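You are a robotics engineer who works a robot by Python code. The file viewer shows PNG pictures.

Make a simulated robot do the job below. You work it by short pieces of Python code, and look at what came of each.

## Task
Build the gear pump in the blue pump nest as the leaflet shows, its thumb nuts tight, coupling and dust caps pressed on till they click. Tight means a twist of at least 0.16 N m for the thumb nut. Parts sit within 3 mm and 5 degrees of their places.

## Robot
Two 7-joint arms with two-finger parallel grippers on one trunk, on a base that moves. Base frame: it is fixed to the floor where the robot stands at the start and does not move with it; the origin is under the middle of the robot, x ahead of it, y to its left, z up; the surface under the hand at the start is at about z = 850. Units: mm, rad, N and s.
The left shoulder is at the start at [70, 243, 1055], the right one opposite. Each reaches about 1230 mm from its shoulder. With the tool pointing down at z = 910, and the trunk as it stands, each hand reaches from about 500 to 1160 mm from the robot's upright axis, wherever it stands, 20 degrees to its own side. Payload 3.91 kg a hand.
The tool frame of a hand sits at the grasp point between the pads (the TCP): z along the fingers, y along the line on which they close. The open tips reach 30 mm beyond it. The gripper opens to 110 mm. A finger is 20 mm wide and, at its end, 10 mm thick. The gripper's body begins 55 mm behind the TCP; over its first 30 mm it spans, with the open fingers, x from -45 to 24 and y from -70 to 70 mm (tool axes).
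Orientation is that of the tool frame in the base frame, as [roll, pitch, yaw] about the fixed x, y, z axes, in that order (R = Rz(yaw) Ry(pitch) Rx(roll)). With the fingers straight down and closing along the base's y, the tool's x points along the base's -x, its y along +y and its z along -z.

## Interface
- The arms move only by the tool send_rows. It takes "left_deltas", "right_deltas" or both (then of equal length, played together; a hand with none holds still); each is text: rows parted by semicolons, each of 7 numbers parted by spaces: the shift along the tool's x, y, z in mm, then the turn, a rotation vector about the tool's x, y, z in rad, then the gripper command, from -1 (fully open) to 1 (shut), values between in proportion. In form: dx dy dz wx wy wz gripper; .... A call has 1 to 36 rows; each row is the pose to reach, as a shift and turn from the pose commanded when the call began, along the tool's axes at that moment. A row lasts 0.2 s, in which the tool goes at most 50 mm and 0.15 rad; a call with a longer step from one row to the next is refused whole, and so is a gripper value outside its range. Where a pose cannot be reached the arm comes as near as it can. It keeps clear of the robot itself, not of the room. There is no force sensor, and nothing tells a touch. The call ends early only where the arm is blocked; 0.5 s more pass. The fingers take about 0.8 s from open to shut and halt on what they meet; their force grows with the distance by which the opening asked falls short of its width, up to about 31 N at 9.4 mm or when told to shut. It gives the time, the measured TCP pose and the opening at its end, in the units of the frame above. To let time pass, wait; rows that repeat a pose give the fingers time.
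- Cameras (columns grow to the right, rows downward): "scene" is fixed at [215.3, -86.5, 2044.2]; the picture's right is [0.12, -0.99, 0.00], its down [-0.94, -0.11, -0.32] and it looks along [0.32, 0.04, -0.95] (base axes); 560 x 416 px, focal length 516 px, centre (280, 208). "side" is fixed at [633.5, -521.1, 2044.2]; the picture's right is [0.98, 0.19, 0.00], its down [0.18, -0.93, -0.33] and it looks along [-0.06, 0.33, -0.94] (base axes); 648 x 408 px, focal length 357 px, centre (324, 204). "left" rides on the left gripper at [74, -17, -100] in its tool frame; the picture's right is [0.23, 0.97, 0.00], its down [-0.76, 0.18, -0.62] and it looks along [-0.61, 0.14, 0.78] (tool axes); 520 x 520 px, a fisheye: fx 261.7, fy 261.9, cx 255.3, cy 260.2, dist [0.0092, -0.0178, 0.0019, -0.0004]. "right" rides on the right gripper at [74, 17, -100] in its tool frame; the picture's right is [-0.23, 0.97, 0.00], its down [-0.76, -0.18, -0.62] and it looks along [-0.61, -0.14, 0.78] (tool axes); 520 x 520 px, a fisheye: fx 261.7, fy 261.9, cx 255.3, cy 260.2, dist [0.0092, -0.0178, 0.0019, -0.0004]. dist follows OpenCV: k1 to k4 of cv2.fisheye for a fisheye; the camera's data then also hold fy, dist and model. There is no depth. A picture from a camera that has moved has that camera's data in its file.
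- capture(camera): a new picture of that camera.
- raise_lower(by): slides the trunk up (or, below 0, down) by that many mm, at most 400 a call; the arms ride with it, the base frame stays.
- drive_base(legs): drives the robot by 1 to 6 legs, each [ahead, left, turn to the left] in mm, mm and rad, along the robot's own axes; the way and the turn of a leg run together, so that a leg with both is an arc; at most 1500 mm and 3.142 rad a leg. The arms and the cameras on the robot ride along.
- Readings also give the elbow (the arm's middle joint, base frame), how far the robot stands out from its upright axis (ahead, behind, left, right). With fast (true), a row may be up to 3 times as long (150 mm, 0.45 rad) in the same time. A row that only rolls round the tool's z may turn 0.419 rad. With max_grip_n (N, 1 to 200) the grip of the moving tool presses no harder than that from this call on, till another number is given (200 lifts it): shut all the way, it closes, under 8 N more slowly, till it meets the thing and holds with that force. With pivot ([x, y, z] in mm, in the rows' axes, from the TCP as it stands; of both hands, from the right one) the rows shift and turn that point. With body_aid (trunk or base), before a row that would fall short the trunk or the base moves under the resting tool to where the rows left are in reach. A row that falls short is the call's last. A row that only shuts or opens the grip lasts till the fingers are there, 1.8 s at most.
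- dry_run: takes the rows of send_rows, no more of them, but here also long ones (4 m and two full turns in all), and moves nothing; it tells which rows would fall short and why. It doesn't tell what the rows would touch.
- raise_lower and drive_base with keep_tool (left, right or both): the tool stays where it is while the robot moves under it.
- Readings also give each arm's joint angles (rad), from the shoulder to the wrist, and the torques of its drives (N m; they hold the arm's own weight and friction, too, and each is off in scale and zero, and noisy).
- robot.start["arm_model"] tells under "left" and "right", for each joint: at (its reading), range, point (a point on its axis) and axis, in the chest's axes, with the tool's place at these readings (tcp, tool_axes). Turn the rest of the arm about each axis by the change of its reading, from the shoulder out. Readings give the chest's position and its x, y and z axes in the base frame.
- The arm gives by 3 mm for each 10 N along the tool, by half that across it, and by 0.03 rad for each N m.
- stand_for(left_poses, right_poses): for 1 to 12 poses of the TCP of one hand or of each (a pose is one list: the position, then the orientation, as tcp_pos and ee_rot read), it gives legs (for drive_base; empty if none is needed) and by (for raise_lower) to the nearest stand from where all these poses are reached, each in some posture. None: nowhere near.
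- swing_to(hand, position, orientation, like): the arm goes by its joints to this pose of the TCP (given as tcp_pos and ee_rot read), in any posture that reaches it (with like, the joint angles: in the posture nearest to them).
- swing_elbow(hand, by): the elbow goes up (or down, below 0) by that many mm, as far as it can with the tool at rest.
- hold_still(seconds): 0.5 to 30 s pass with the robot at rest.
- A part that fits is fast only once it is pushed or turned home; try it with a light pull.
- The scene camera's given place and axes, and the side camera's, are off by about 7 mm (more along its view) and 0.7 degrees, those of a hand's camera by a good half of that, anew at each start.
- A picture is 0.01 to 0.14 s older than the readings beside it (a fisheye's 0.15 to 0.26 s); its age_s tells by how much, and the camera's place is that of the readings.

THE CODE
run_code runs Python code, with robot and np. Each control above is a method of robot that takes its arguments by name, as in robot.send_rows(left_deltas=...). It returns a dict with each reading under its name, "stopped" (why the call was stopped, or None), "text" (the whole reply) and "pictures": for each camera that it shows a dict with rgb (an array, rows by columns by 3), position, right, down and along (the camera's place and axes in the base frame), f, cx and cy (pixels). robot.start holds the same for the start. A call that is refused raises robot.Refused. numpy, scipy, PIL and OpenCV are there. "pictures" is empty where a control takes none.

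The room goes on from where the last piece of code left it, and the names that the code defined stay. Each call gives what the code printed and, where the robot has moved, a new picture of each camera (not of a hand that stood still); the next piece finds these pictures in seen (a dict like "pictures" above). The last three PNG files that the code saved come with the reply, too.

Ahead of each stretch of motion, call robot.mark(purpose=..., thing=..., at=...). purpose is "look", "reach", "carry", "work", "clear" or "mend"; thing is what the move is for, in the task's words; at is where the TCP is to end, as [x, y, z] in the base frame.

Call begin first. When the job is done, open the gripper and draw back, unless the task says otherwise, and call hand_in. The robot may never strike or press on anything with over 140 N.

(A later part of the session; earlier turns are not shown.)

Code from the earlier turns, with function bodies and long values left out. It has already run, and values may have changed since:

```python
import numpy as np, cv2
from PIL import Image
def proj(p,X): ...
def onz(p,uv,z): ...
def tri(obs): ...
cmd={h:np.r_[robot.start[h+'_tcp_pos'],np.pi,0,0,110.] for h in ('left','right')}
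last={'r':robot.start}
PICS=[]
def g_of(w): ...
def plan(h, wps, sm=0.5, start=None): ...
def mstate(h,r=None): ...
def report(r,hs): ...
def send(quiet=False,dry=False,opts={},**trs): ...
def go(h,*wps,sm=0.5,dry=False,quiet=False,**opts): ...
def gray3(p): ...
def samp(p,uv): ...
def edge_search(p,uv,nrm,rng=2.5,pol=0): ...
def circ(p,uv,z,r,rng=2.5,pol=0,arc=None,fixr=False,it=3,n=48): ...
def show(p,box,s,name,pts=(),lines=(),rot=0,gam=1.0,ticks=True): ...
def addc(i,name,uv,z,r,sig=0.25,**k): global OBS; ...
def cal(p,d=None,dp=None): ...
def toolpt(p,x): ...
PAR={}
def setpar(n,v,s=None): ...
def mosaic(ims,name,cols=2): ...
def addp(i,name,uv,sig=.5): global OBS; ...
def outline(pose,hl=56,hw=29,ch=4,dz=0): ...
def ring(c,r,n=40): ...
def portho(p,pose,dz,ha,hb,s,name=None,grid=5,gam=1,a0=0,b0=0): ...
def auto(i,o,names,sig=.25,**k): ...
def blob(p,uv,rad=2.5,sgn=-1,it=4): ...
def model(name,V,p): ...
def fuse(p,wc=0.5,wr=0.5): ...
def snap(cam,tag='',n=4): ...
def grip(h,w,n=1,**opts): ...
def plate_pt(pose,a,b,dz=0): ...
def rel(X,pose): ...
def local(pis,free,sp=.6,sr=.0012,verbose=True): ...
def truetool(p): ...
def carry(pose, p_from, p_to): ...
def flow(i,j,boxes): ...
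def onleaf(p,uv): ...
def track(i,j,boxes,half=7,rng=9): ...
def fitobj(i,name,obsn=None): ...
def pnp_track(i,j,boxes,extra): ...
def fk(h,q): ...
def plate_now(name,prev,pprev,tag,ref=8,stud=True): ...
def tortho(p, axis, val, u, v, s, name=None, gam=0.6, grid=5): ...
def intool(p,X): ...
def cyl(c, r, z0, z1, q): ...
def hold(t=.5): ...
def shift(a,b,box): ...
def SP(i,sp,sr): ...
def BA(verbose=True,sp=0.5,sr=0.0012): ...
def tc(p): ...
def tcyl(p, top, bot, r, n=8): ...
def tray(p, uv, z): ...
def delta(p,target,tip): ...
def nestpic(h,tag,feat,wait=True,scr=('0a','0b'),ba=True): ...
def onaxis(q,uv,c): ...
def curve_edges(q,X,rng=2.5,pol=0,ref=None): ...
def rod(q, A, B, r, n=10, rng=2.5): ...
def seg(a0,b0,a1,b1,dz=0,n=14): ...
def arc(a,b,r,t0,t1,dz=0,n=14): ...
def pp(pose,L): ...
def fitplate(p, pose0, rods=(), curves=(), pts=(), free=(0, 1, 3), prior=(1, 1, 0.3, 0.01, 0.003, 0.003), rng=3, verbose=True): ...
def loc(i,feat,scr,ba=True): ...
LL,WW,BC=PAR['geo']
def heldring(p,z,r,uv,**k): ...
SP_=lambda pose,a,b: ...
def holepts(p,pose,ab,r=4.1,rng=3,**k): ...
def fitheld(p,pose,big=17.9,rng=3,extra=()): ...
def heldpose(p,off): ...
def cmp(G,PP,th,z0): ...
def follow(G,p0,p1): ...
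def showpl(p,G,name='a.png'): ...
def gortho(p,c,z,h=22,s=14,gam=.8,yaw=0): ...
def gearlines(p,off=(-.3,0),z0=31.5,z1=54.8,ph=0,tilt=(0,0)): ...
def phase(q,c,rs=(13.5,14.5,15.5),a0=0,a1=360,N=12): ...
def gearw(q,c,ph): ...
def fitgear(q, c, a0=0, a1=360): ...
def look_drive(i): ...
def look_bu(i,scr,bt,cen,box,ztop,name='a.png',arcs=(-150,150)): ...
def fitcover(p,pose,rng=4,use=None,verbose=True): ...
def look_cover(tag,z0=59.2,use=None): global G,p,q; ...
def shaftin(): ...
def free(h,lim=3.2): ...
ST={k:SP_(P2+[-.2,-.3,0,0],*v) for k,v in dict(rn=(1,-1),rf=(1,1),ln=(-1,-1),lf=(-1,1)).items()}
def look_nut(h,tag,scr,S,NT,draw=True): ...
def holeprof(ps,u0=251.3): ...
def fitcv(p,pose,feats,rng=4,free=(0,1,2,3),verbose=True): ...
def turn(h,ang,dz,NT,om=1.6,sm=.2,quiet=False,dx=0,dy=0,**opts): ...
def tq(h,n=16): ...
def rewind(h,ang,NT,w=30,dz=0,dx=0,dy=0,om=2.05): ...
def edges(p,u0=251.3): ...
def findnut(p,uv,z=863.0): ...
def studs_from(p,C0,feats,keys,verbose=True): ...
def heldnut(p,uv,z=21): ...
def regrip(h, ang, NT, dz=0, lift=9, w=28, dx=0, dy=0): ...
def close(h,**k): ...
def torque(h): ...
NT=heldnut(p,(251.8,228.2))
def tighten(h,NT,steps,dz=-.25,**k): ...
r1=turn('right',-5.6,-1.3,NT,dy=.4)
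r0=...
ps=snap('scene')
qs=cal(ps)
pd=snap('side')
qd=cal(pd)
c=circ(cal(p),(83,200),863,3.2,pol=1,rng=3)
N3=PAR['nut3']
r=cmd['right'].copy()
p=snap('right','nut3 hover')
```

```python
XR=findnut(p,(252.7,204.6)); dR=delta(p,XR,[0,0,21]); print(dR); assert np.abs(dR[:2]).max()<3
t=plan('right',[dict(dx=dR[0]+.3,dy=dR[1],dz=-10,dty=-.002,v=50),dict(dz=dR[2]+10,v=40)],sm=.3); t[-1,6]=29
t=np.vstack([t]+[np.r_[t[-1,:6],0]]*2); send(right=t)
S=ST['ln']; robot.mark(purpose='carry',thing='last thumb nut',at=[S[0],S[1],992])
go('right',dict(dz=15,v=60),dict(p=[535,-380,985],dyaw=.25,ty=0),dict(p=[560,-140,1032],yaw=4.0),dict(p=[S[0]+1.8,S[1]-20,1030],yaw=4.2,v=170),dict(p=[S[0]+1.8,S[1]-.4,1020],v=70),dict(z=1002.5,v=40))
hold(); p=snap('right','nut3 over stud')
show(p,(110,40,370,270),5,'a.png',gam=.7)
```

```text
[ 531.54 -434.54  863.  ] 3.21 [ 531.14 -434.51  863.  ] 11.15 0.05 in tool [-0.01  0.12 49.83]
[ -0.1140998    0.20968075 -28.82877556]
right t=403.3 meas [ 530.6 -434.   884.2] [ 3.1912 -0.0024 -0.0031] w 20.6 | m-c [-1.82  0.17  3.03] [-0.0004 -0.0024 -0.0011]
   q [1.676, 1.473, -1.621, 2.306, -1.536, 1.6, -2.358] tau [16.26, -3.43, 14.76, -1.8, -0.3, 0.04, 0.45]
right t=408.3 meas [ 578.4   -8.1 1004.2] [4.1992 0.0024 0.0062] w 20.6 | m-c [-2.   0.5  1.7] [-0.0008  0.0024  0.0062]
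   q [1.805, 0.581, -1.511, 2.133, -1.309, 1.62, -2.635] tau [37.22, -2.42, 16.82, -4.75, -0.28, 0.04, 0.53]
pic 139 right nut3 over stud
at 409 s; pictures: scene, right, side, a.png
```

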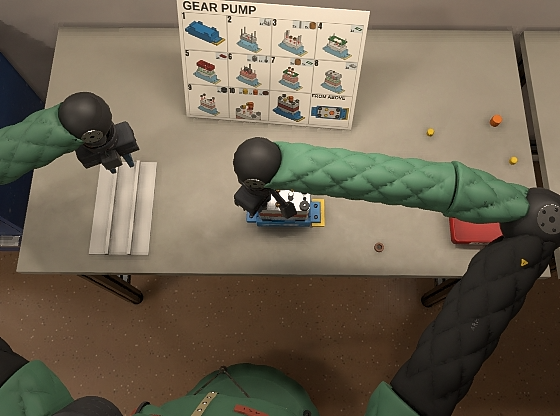

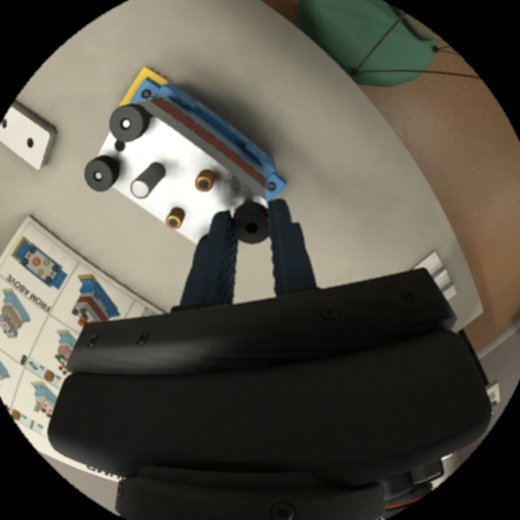

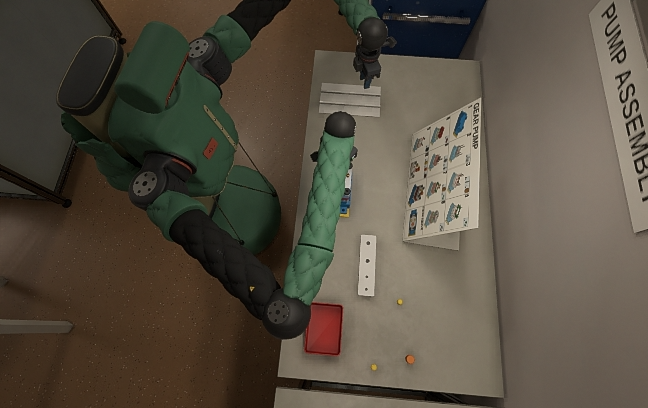

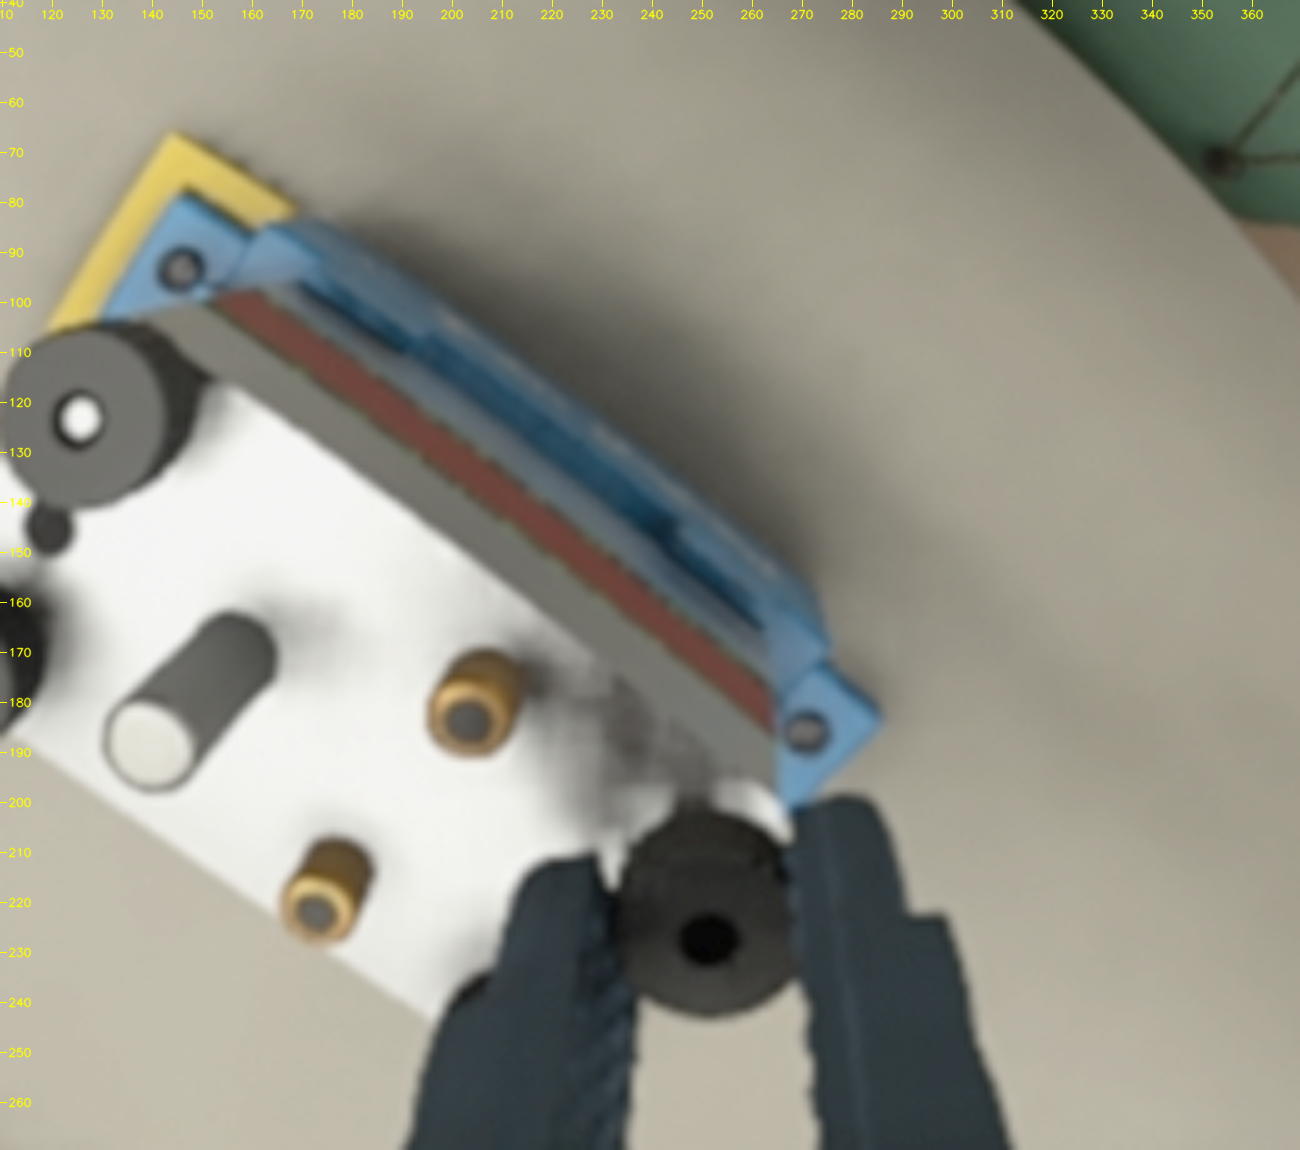

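```python
p=PICS[139]; loc(139,{},['0a','1a'],ba=False); q=cal(p)
def fitclamped(p,C0,feats,free=(0,1,2,3),rng=4):
    F=dict(pn=(-13,-17,12,3.2,1),pf=(-13,17,12,3.2,1),dl=(-LL,0,0,4.1,1),dr=(LL,0,0,4.1,1),rn=(LL-.45,-WW-.8,13.2,2,-1),rf=(LL-.48,WW-.77,13.2,2,-1),ln=(-LL-.67,-WW-.6,13.2,2,-1),lf=(-LL-.7,WW-.6,13.2,2,-1))
    pose=np.array(C0,float); q=cal(p)
    for it in range(3):
        pts=[]
        for k in feats:
            a,b,z,r,pol=F[k]; X=plate_pt(pose,a,b,z); c=circ(q,X,X[2],r,rng=rng if it==0 else 1.5,pol=pol); pts.append(((a,b,z),c['uv'],.15))
        pose=fitplate(p,pose,pts=pts,free=free,prior=(3,3,.7,.02,.004,.004),verbose=it==2)
    return pose
C_=fitclamped(p,np.r_[603.3,-53,953.5,.095,0,0],['pn','pf','rn','rf'],rng=3)
S=plate_pt(C_,-LL-.67,-WW-.6,13.2); NT=heldnut(p,(251.5,227.4)); d=delta(p,S,NT+[0,0,13.5]); print(S,NT,d)
show(p,(195,165,290,250),10,'a.png',gam=.6,lines=[(l,2) for l in cyl(S,3,C_[2],C_[2]+12.2,q)]+[(proj(q,ring(plate_pt(C_,-LL,-WW),4.1)),1),(proj(q,outline(C_,57,29,5)),1)]+tcyl(p,NT,NT+[0,0,9.5],11))
```

```text
true-cmd [-2.53  0.22  3.03] [-0.0004  0.0011  0.0059]
pose [604.14  -53.078 953.724   0.089   0.      0.   ] +- [0.198 0.097 0.332 0.003] [[0.14, -0.97], [-0.61, 0.39], [-0.02, 0.1], [0.07, -0.07]]
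hole [ 0.05 -0.3  21.  ] 3.43 rim [ 0.58 -0.16 21.  ]
[579.96010176  -8.42084074 966.92437661] [ 0.31398391 -0.21245677 21.        ] [ 2.26783813  0.29829261 -4.1043893 ]
at 409 s; pictures: a.png
```

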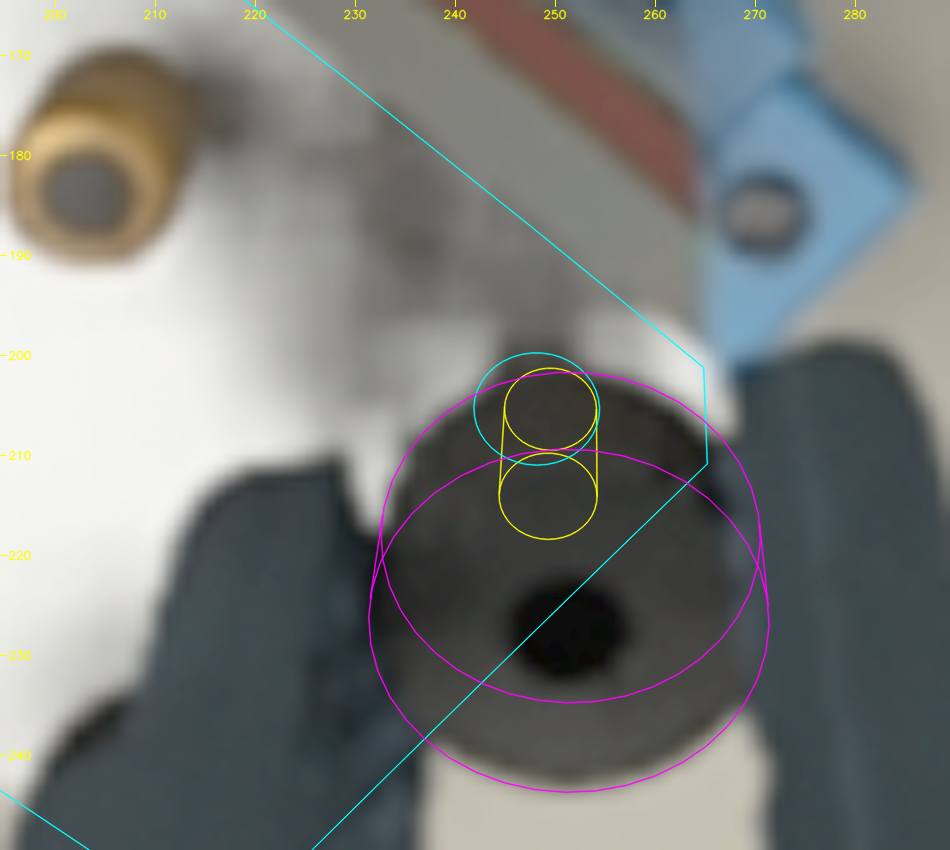

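```python
pts=[]
for (a,b,z,r,pol) in [(-13,-17,12,3.2,1),(-13,17,12,3.2,1),(LL-.45,-WW-.8,13.2,2,-1),(LL-.48,WW-.77,13.2,2,-1)]:
    X=plate_pt(C_,a,b,z); c=circ(q,X,X[2],r,rng=2,pol=pol); print(np.round(c['uv'],2),np.round(c['uv']-proj(q,X),2),round(c['r'],2),round(c['rms'],2)); pts.append(((a,b,z),c['uv'],.2))
for fr in ((0,1,3),(0,1,2,3),range(6)):
    C2=fitplate(p,C_,curves=[(seg(-15,-29,28,-29),0.3,(0,0,0)),(seg(-28,29,30,29),0.2,(0,0,0)),(seg(-51,-29,-46,-29,n=3),0.3,(0,0,0))],pts=pts,free=fr,prior=(2,2,.7,.02,.005,.005),rng=2)
    print(delta(p,plate_pt(C2,-LL-.67,-WW-.6,13.2),NT+[0,0,13.5]))
```

```text
[202.53 185.44] [0.01 1.  ] 3.85 0.17
[172.76 222.35] [ 0.61 -0.39] 2.96 0.09
[125.71 123.27] [ 0.02 -0.1 ] 2.19 0.02
[ 97.95 175.28] [-0.07  0.07] 2.16 0.04
pose [603.735 -53.071 953.724   0.095   0.      0.   ] +- [0.076 0.089 0.002] [('c0', 14, -0.26), ('c1', 14, 0.33), ('c2', 3, 0.2), [0.39, -1.64], [-0.05, 0.01], [-0.0, -0.16], [0.33, -0.1]]
[ 1.60096987  0.16214306 -4.1043893 ]
pose [603.773 -53.075 953.644   0.095   0.      0.   ] +- [0.159 0.09  0.296 0.002] [('c0', 14, -0.28), ('c1', 14, 0.31), ('c2', 3, 0.19), [0.37, -1.66], [-0.06, -0.02], [0.01, -0.13], [0.36, -0.1]]
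[ 1.6340501   0.15531349 -4.18509179]
pose [603.613 -53.042 953.905   0.091  -0.005   0.009] +- [0.189 0.105 0.345 0.004 0.007 0.006] [('c0', 14, -0.24), ('c1', 14, 0.09), ('c2', 3, 0.01), [0.47, -1.25], [-0.04, 0.05], [-0.07, -0.06], [0.3, -0.17]]
[ 1.76578032  0.34877435 -3.92613546]
at 409 s; pictures: none, as the robot has not moved
```

```python
d=np.array([1.6,.15,-4.1])
go('right',dict(dx=d[0],dy=d[1],dz=-.8,t=.3),dict(dz=d[2]+.8-4.5,v=10),sm=.2)
if free('right',4.2): go('right',dict(dz=-5,v=12),sm=.2)
hold(); report(last['r'],['right']); p=snap('right','nut3 on thread'); loc(len(PICS)-1,{},['0a','1a'],ba=False)
t,R=truetool(p); print('nut top',np.round(t+R@NT,2)); holeprof([p])
show(p,(195,165,290,250),10,'a.png',gam=.5)
```

```text
right t=410.5 meas [579.3  -7.9 995.8] [4.1992 0.0032 0.0057] w 20.6 | m-c [-2.7   0.55  1.9 ] [-0.0008  0.0032  0.0057]
   q [1.792, 0.583, -1.518, 2.135, -1.325, 1.614, -2.635] tau [37.43, -1.77, 15.69, -5.32, -0.46, 0.47, 0.5]
right t=411.4 meas [577.6  -7.5 990.9] [ 4.2002 -0.001   0.0024] w 20.6 | m-c [-4.4   0.95  2.  ] [ 0.0002 -0.001   0.0024]
   q [1.789, 0.581, -1.522, 2.138, -1.333, 1.611, -2.632] tau [35.88, -1.12, 14.51, -5.18, -0.4, 0.08, 0.44]
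right t=411.9 meas [577.7  -7.5 990.9] [4.2002 0.     0.0041] w 20.6 | m-c [-4.3   0.95  2.  ] [0.0002 0.     0.0041]
   q [1.787, 0.581, -1.522, 2.138, -1.333, 1.611, -2.632] tau [37.02, -1.01, 14.48, -5.37, -0.57, 0.1, 0.57]
pic 140 right nut3 on thread
true-cmd [-3.29  0.61  3.13] [0.0009 0.0001 0.0038]
nut top [578.66  -8.22 971.03]
nut3 on thread edge 226.03 [ 20  19  36  70  99 110  96  56  15   0   0   1   1   5  17]
at 412 s; pictures: scene, right, side, a.png
```

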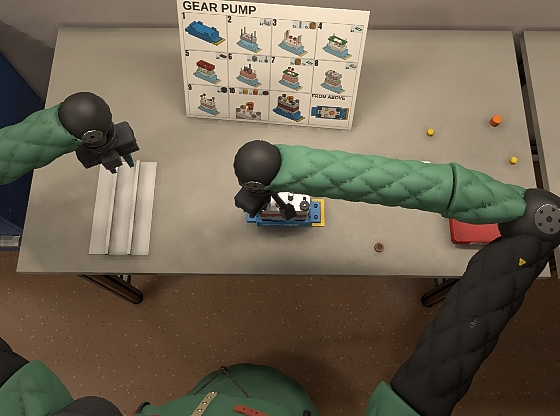

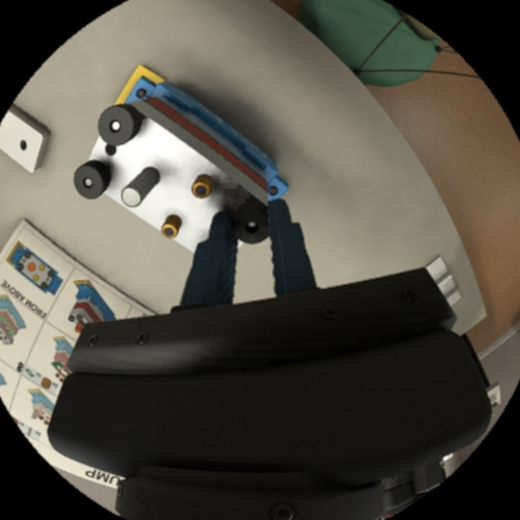

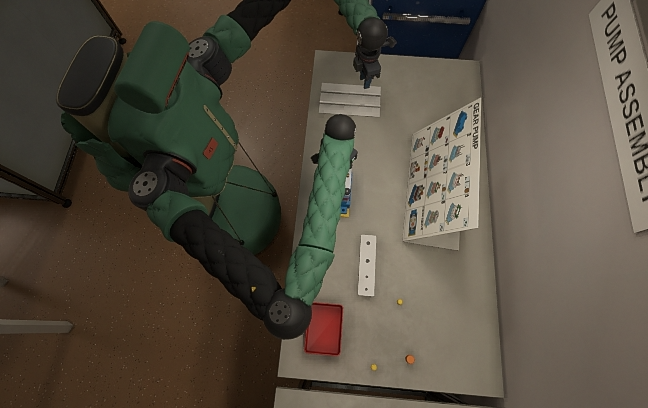

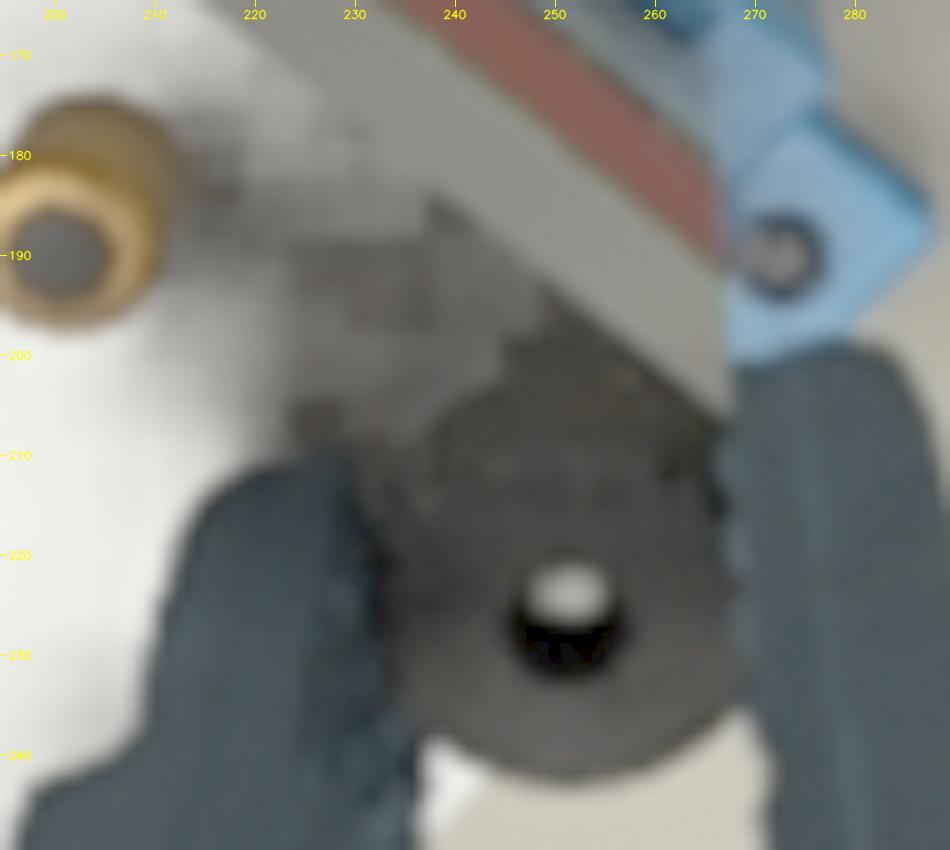

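```python
robot.mark(purpose='work',thing='last thumb nut',at=[S[0],S[1],990])
r1=turn('right',-5.55,-1.8,NT,dy=.4,dx=-.5); p=snap('right','nut3 a'); print(np.round(edges(p),2),r1['right_grip_width'])
for k in range(3):
    if r1['stopped'] or torque('right')>.2: break
    send(right=regrip('right',5.6 if k==0 else 5.6,NT,dz=1.3 if k==0 else .5,lift=11,dy=-.4,dx=-.2 if k==0 else 0),quiet=True)
    r0=close('right',quiet=True)
    r1=turn('right',-5.6,-1.3,NT,dy=.4); p=snap('right','nut3 '+'bcd'[k]); print('opening',r0['right_grip_width'],r1['right_grip_width'],np.round(edges(p),2))
    if r1['right_grip_width']>r0['right_grip_width']+.45: break
show(p,(225,190,285,255),10,'a.png',gam=.5)
```

```text
right t=416.2 meas [579.2  -8.2 989.6] [-1.354  -0.0001  0.0006] w 19.9 | m-c [-2.06 -0.03  2.5 ] [-0.004  -0.0001  0.0006]
   q [2.335, 0.457, -2.117, 2.136, -1.038, 1.126, 2.723] tau [31.12, -2.74, 11.32, -7.53, -0.35, 0.03, 0.47]
pic 141 right nut3 a
[244.2 226.6 -17.6] 19.9
right t=425.2 meas [578.1  -8.4 988.3] [-1.352   0.0033 -0.0009] w 20.5 | m-c [-2.96 -0.23  1.2 ] [-0.002   0.0033 -0.0009]
   q [2.295, 0.482, -2.073, 2.14, -1.075, 1.157, 2.744] tau [34.63, -2.56, 13.04, -9.49, -0.68, 0.01, 0.41]
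pic 142 right nut3 b
opening 20.4 20.5 [245.7 229.2 -16.5]
right t=434.7 meas [578.4  -8.2 987.9] [-1.354  -0.002   0.0043] w 20.7 | m-c [-2.66 -0.03  1.6 ] [-0.004  -0.002   0.0043]
   q [2.251, 0.496, -2.028, 2.14, -1.103, 1.199, 2.77] tau [34.98, -2.7, 13.7, -9.04, -0.65, 0.16, 0.24]
pic 143 right nut3 c
opening 21.0 20.7 [244.  227.8 -16.2]
right t=443.9 meas [578.6  -7.7 988. ] [-1.348  -0.0013  0.0013] w 20.8 | m-c [-2.46  0.47  2.5 ] [ 0.002  -0.0013  0.0013]
   q [2.203, 0.517, -1.977, 2.14, -1.136, 1.243, 2.787] tau [34.57, -2.44, 13.22, -9.04, -0.77, -0.02, 0.43]
pic 144 right nut3 d
opening 20.8 20.8 [245. 230. -15.]
at 444 s; pictures: scene, right, side, a.png
```

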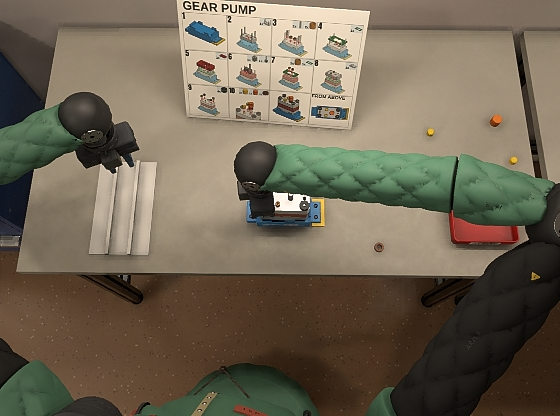

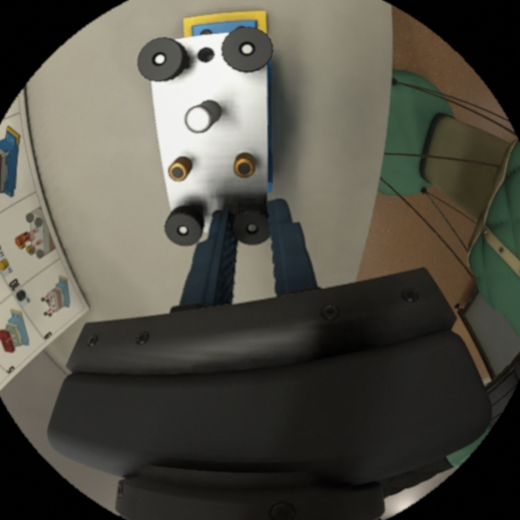

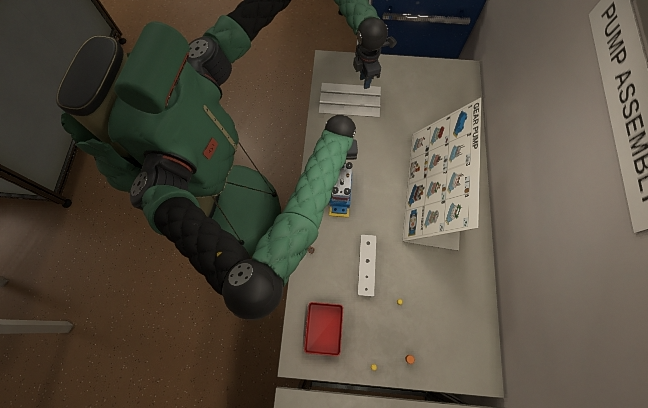

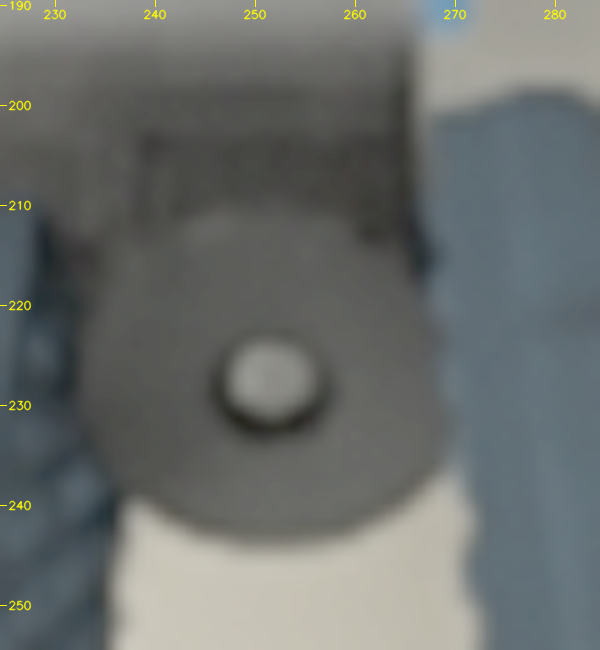

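```python
send(right=regrip('right',5.6,NT,dz=1.0,lift=11,dy=-.4),quiet=True); r0=close('right',quiet=True); print(r0['right_grip_width'])
print(tighten('right',NT,[2.9,.9,.6,.6,.6]))
p=snap('right','nut3 e'); print(np.round(edges(p),2))
show(p,(0,0,520,520),2,'a.png',gam=.7)
```

```text
20.4
turned 2.90 torque -0.23 lag -0.0040 w 20.4 j7 0.19
turned 3.80 torque -0.05 lag -0.0030 w 19.9 j7 1.07
turned 4.40 torque 0.04 lag 0.0120 w 20.0 j7 1.64
right t=453.9 meas [578.7  -9.2 988.6] [-0.142  -0.0012  0.0032] w 19.9 | m-c [-2.29 -0.21  2.83] [ 0.008  -0.0012  0.0032]
   q [2.046, 0.562, -1.803, 2.14, -1.22, 1.388, 1.639] tau [36.65, -1.47, 15.57, -7.95, -0.63, 0.0, 0.8]
at rest 0.3
True
pic 145 right nut3 e
[244.  229.5 -14.5]
at 454 s; pictures: scene, right, side, a.png
```

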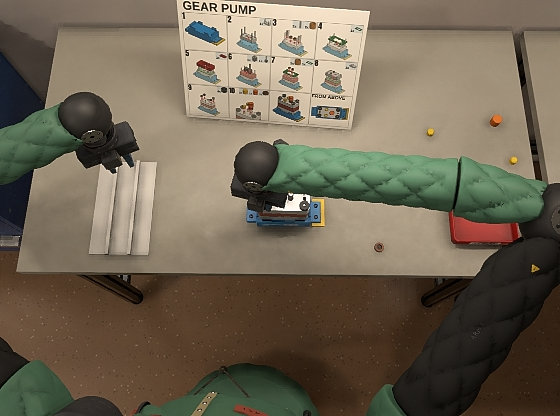

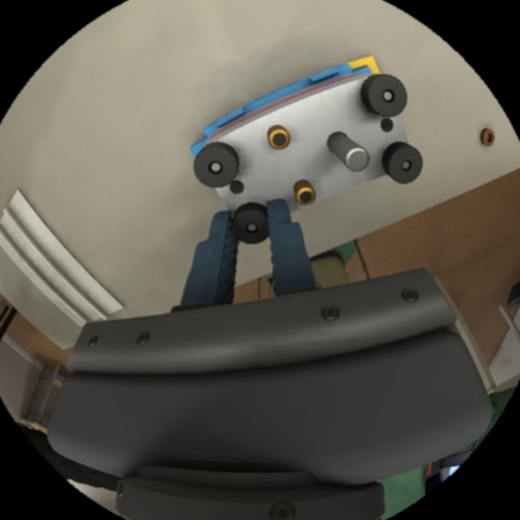

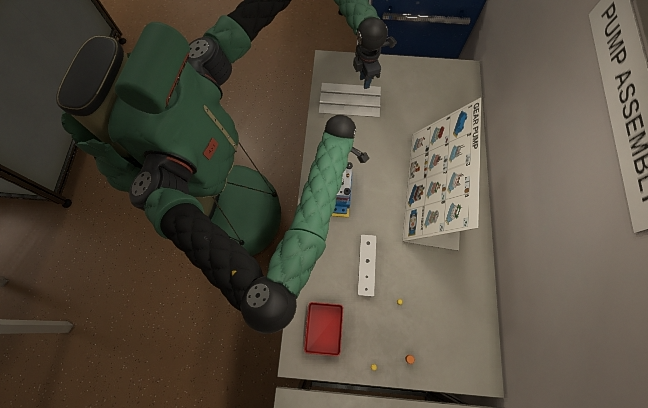

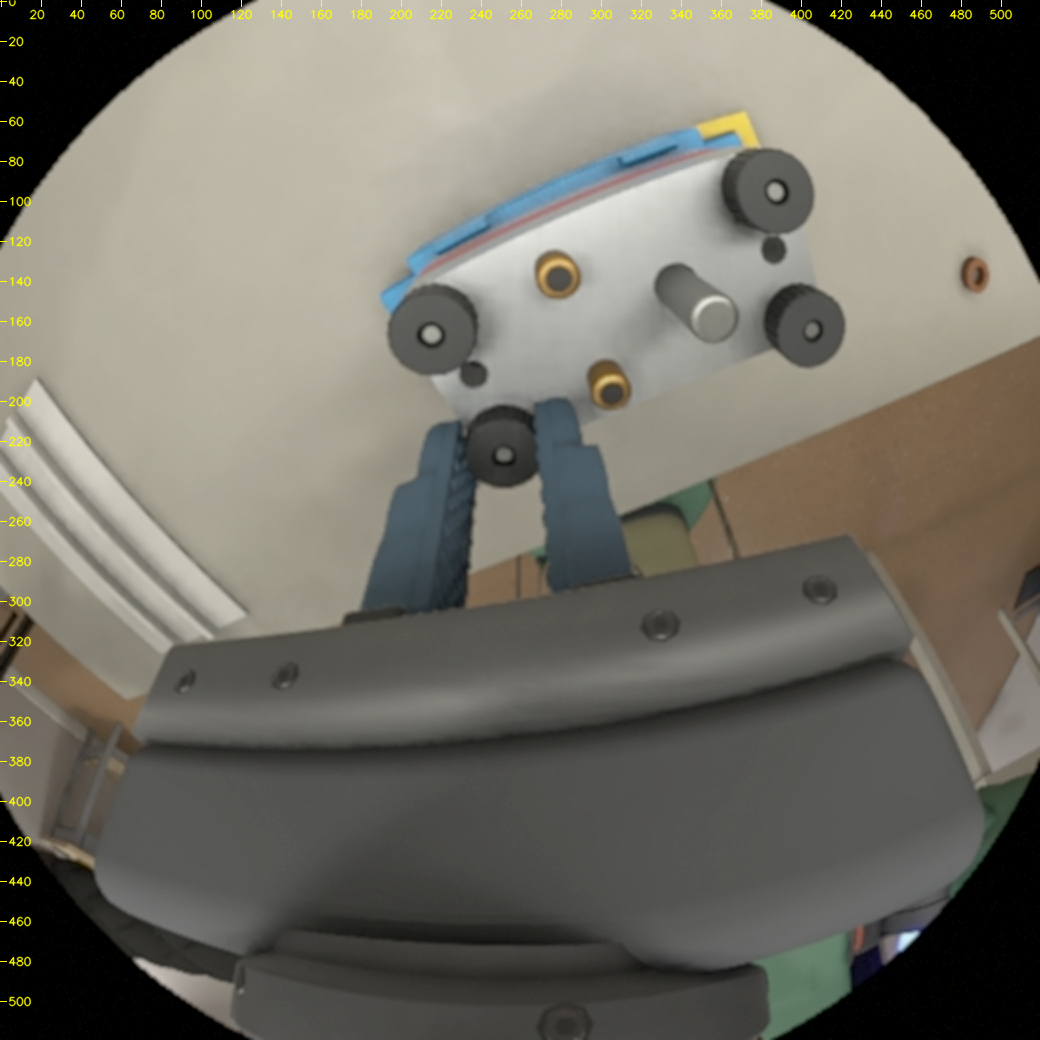

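```python
turn('right',-.4,0,NT,om=.5); print(round(torque('right'),2)); hold(); report(last['r'],['right']); print(round(torque('right'),2))
p=snap('right','nut3 f'); i=len(PICS)-1
C_=fitclamped(p,np.r_[603.3,-53,953.5,.095,0,0],['pn','pf','rn','rf','lf','dr'],rng=3); print(C_)
q=cal(p); c=circ(q,plate_pt(C_,BC,0,30.6),C_[2]+30.6,4.7,rng=3); print('shaft',rel(c['c'],C_),c['r'],c['rms'])
ps=snap('scene'); show(ps,(415,100,535,180),10,'a.png')
```

```text
right t=455.3 meas [579.   -7.9 988. ] [-0.544  -0.     -0.0012] w 21.1 | m-c [-1.95  0.94  2.23] [ 0.006  -0.     -0.0012]
   q [2.084, 0.553, -1.848, 2.143, -1.206, 1.347, 2.033] tau [35.29, -2.79, 14.14, -6.59, -0.29, 0.36, 0.59]
0.09
right t=455.8 meas [579.   -7.9 988. ] [-0.544  -0.     -0.0012] w 21.1 | m-c [-1.95  0.94  2.23] [ 0.006  -0.     -0.0012]
   q [2.084, 0.553, -1.848, 2.143, -1.206, 1.347, 2.033] tau [34.99, -1.8, 13.79, -6.32, -0.12, 0.43, 0.64]
0.14
pic 146 right nut3 f
pose [604.021 -53.257 954.24    0.09    0.      0.   ] +- [0.041 0.041 0.138 0.001] [[0.15, 0.38], [-0.01, -0.02], [-0.12, -0.04], [-0.08, 0.08], [-0.05, -0.11], [0.25, -0.07]]
[604.02063651 -53.25658372 954.23971811   0.09026402   0.           0.        ]
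shaft [15.10273707 -0.61900468 30.6       ] 5.4615726733040475 0.06808518536558236
pic 147 scene
at 456 s; pictures: scene, right, side, a.png
```

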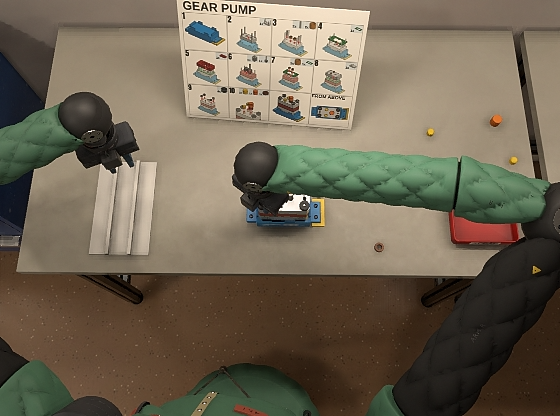

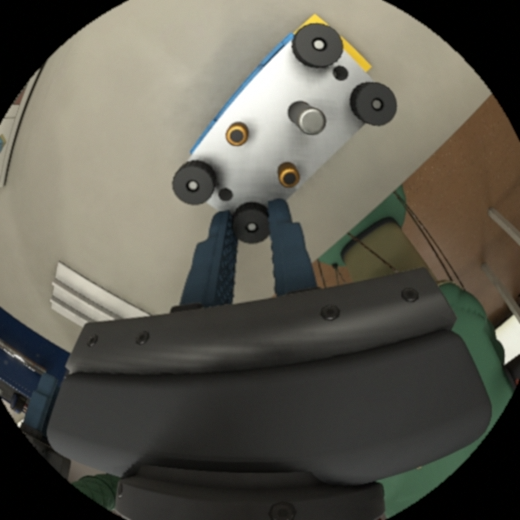

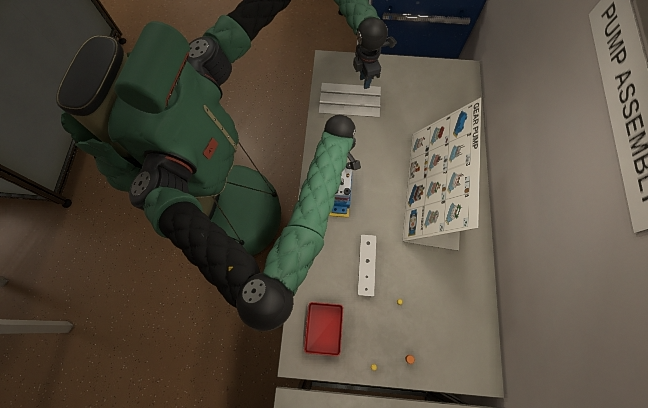

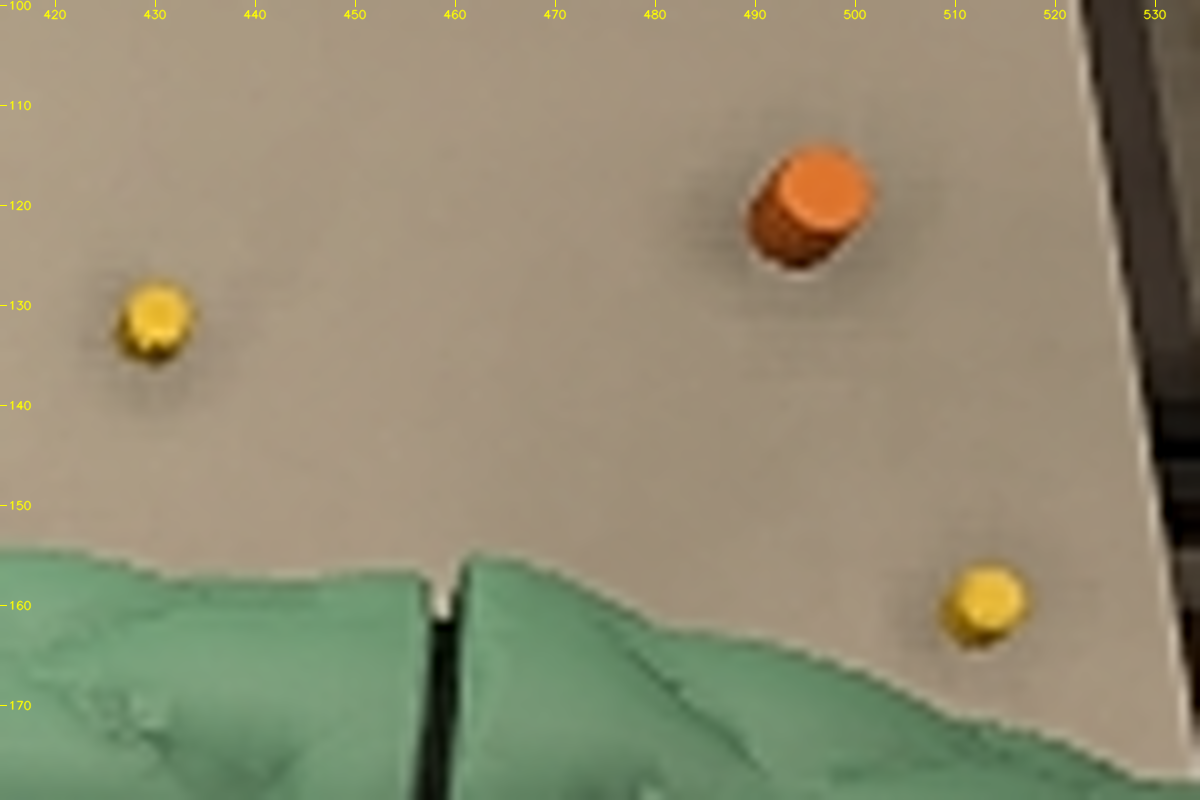

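```python
ps=snap('scene',n=8)
a=show(ps,(180,80,355,135),8,None)
b=show(PICS[122],(305,180,365,240),8,None,gam=.7); c=show(PICS[79],(155,38,215,98),8,None,gam=.7); d=show(PICS[138],(413,162,473,222),7,None,gam=.7)
W=np.zeros((930,1400,3),np.uint8); W[:440,:1400]=a; W[450:930,:480]=b; W[450:930,480:960]=c; W[450:870,960:1380]=d
Image.fromarray(W).save('a.png')
print([(i,p['cam'],p.get('tag')) for i,p in enumerate(PICS[:45])])
```

```text
pic 148 scene 
[(0, 'scene', 'start'), (1, 'side', 'start'), (2, 'left', 'start'), (3, 'right', 'start'), (4, 'left', 'way to base'), (5, 'left', 'above base'), (6, 'left', 'at base open'), (7, 'left', 'base over nest'), (8, 'left', 'base over nest 2'), (9, 'left', 'base seated'), (10, 'scene', 'plate in nest'), (11, 'side', 'plate in nest'), (12, 'right', 'plate in nest'), (13, 'left', 'base levelled'), (14, 'right', 'x'), (15, 'left', 'base in pocket'), (16, 'left', 'base seated'), (17, 'left', 'above gasket 2'), (18, 'right', 'above dowel 1'), (19, 'scene', 'leaflet'), (20, 'right', 'at dowel 1'), (21, 'right', 'at dowel 1 settled'), (22, 'left', 'above gasket settled'), (23, 'right', 'dowel 1 over plate'), (24, 'right', 'dowel 1 at hole'), (25, 'right', 'dowel 1 at rim'), (26, 'right', 'dowel 1 in'), (27, 'right', 'at dowel 2'), (28, 'scene', 'dowel 1 set'), (29, 'right', 'dowel 2 over hole'), (30, 'right', 'dowel 2 at rim'), (31, 'right', 'dowel 2 in'), (32, 'right', 'at bushing 1'), (33, 'scene', 'bushing moved'), (34, 'side', 'bushing moved'), (35, 'right', 'at bushing 1'), (36, 'right', 'bushing 1 over bore'), (37, 'right', 'bushing 1 at rim'), (38, 'right', 'bushing 1 in (stale)'), (39, 'right', 'bushing 1 released'), (40, 'right', 'at bushing 2'), (41, 'right', 'bushing 2 over bore'), (42, 'right', 'bushing 2 in'), (43, 'right',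 'bushing 2 released'), (44, 'left', 'at gasket 2')]
at 456 s; pictures: a.png
```

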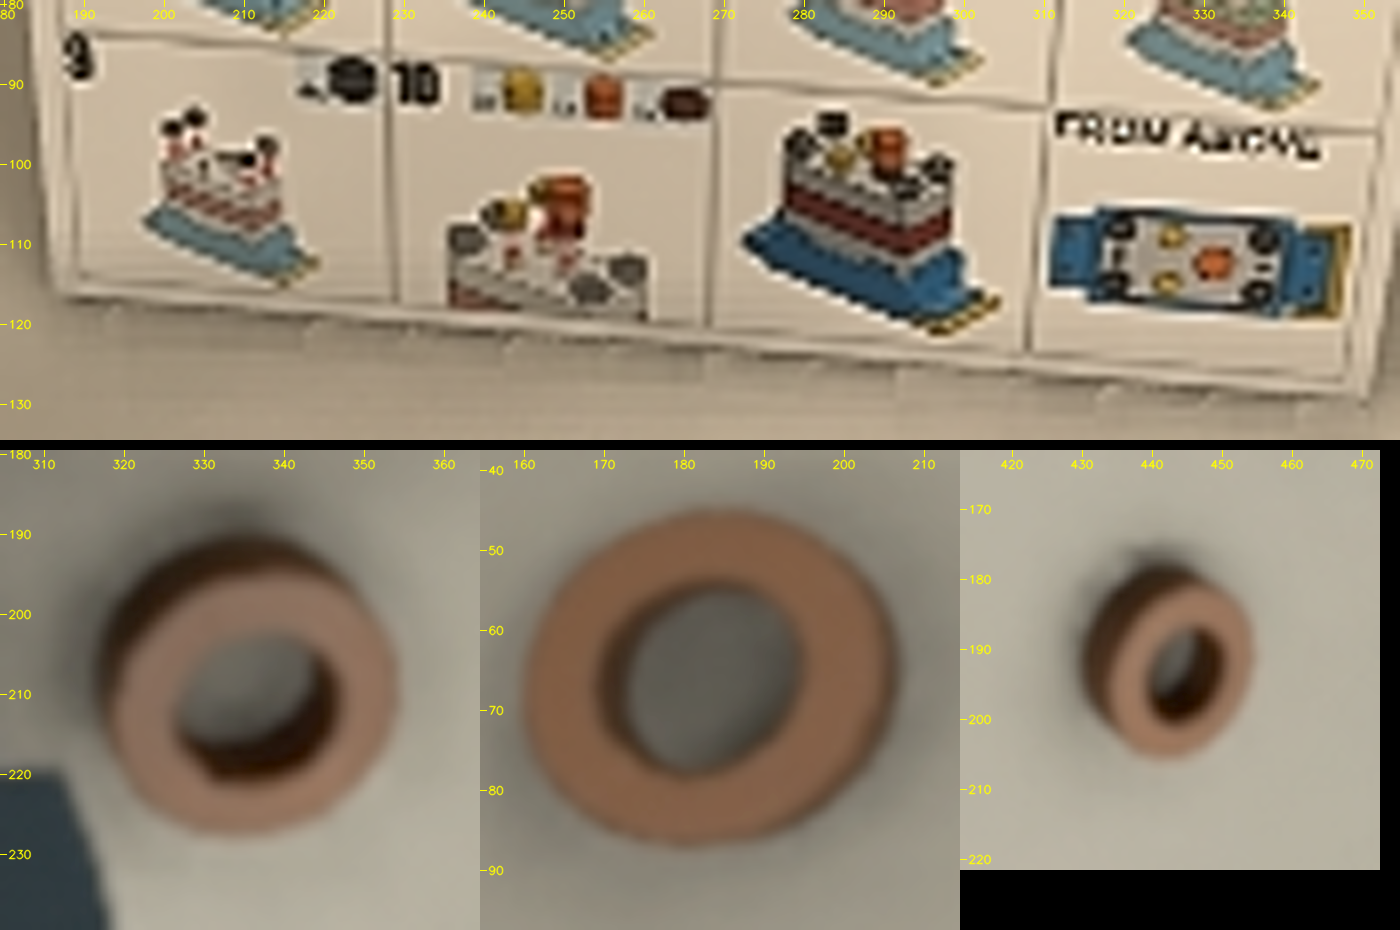

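```python
CF=C_.copy()
p=PICS[122]; c=circ(cal(p),(336.5,210.5),855.5,6,pol=1,rng=2.5); print(c['c'],c['r'])
SE=np.array([544.0,-286.0,855.5])
robot.mark(purpose='clear',thing='last thumb nut',at=[579,-8,1030])
r=cmd['right'].copy(); r[6]=28; send(right=np.array([r]),quiet=True)
robot.mark(purpose='reach',thing='seal',at=[SE[0],SE[1],881])
go('right',dict(dz=14,v=60),dict(dz=28,dyaw=.1,v=120),dict(p=[560,-160,1020],yaw=.75,om=.72),dict(p=[SE[0]+2,SE[1],950],yaw=1.55,w=36,om=.72),dict(z=902,yaw=1.66,v=90))
hold(); p=snap('right','seal hover'); show(p,(190,140,320,270),8,'a.png',gam=.6)
```

```text
[ 544.27691001 -284.97418075  855.5       ] 6.449558484033661
right t=461.7 meas [ 542.1 -287.3  903. ] [ 1.657   0.0031 -0.0013] w 36.0 | m-c [-3.9 -1.3  1. ] [-0.003   0.0031 -0.0013]
   q [1.836, 1.185, -1.751, 2.353, -1.461, 1.543, -0.499] tau [23.52, -7.38, 13.96, -3.77, -0.53, -0.11, 0.51]
pic 149 right seal hover
at 462 s; pictures: scene, right, side, a.png
```

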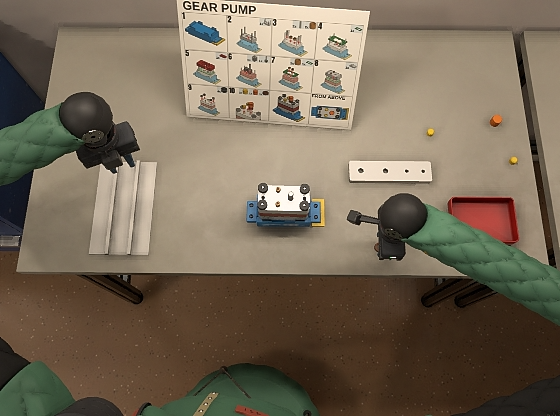

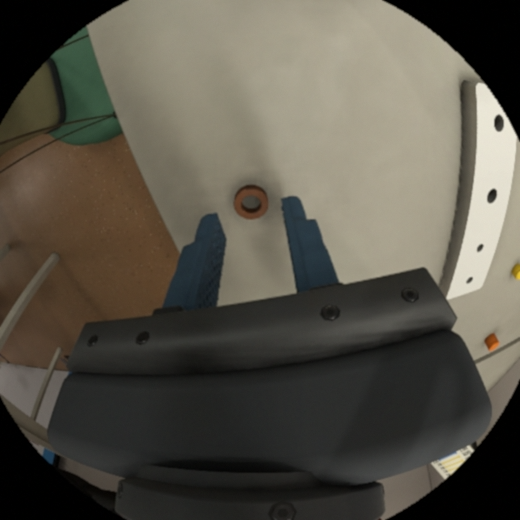

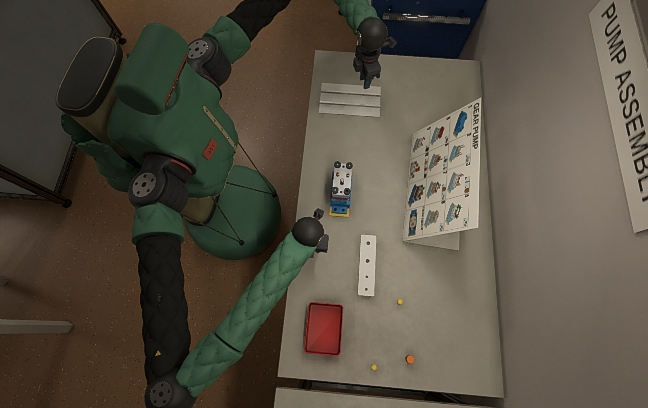

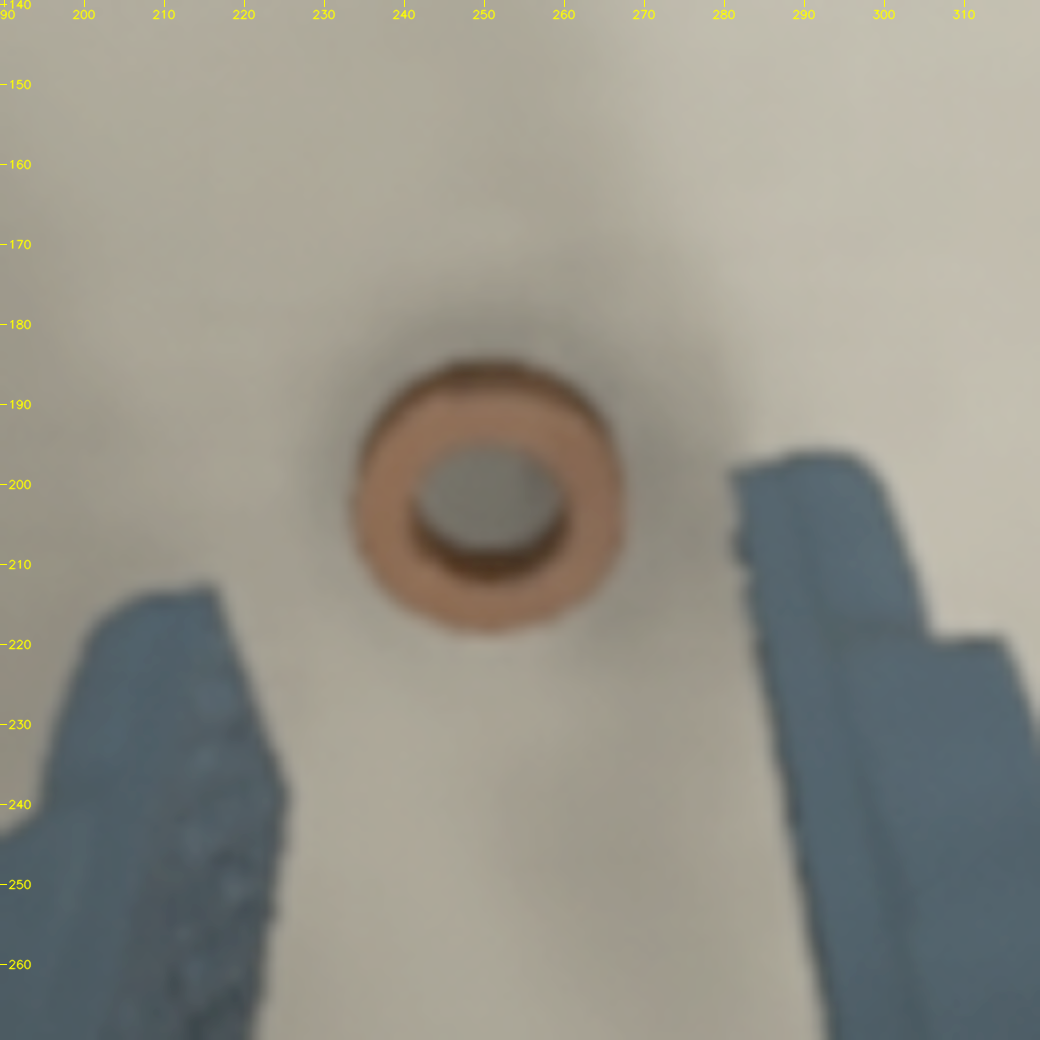

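```python
tc(p); q=cal(p); c=circ(q,(250.7,203.3),855.5,11,pol=0,rng=2,arc=(185,365)); c2=circ(q,c['c'],855.5,6.3,pol=1,rng=1.5,arc=(190,350)); print(c['c'],c['r'],c2['c'],c2['r'],intool(p,c['c']))
X=(c['c']+c2['c'])/2; d=delta(p,X,[0,0,25.3]); print(d); assert np.abs(d[:2]).max()<3 and -26<d[2]<-20
go('right',dict(dx=d[0],dy=d[1],dz=-9,v=50),dict(dz=d[2]+9-.5,v=30,w=30),sm=.3)
hold(); p=snap('right','seal around'); tc(p); q=cal(p)
c=circ(q,X,855.5,11,pol=0,rng=3,arc=(185,365)); print(c['c'],c['r'],intool(p,c['c']))
show(p,(205,180,305,265),9,'a.png',gam=.6,lines=cyl(c['c'],11,849.3,855.5,q))
```

```text
true-cmd [-2.82 -1.69  2.21] [-0.0024  0.0034 -0.0019]
[ 542.36421534 -286.19931431  855.5       ] 11.132121749864622 [ 542.51248783 -285.79743159  855.5       ] 6.758357248510405 [ 1.39723466 -0.79113639 48.71434338]
[ -0.78979066   1.60463801 -23.41138406]
right t=463.5 meas [ 543.9 -283.8  880.5] [1.657  0.0029 0.0008] w 31.1 | m-c [-1.31  0.6   2.41] [-0.003   0.0029  0.0008]
   q [1.808, 1.176, -1.782, 2.354, -1.506, 1.508, -0.489] tau [24.78, -5.36, 13.68, -2.3, -0.45, -0.2, 0.4]
pic 150 right seal around
true-cmd [-0.48  0.42  3.41] [-0.0026  0.0028 -0.0001]
[ 542.80378076 -286.73784397  855.5       ] 11.294237571461114 [-2.66121639 -2.16761715 25.98736066]
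at 464 s; pictures: scene, right, side, a.png
```

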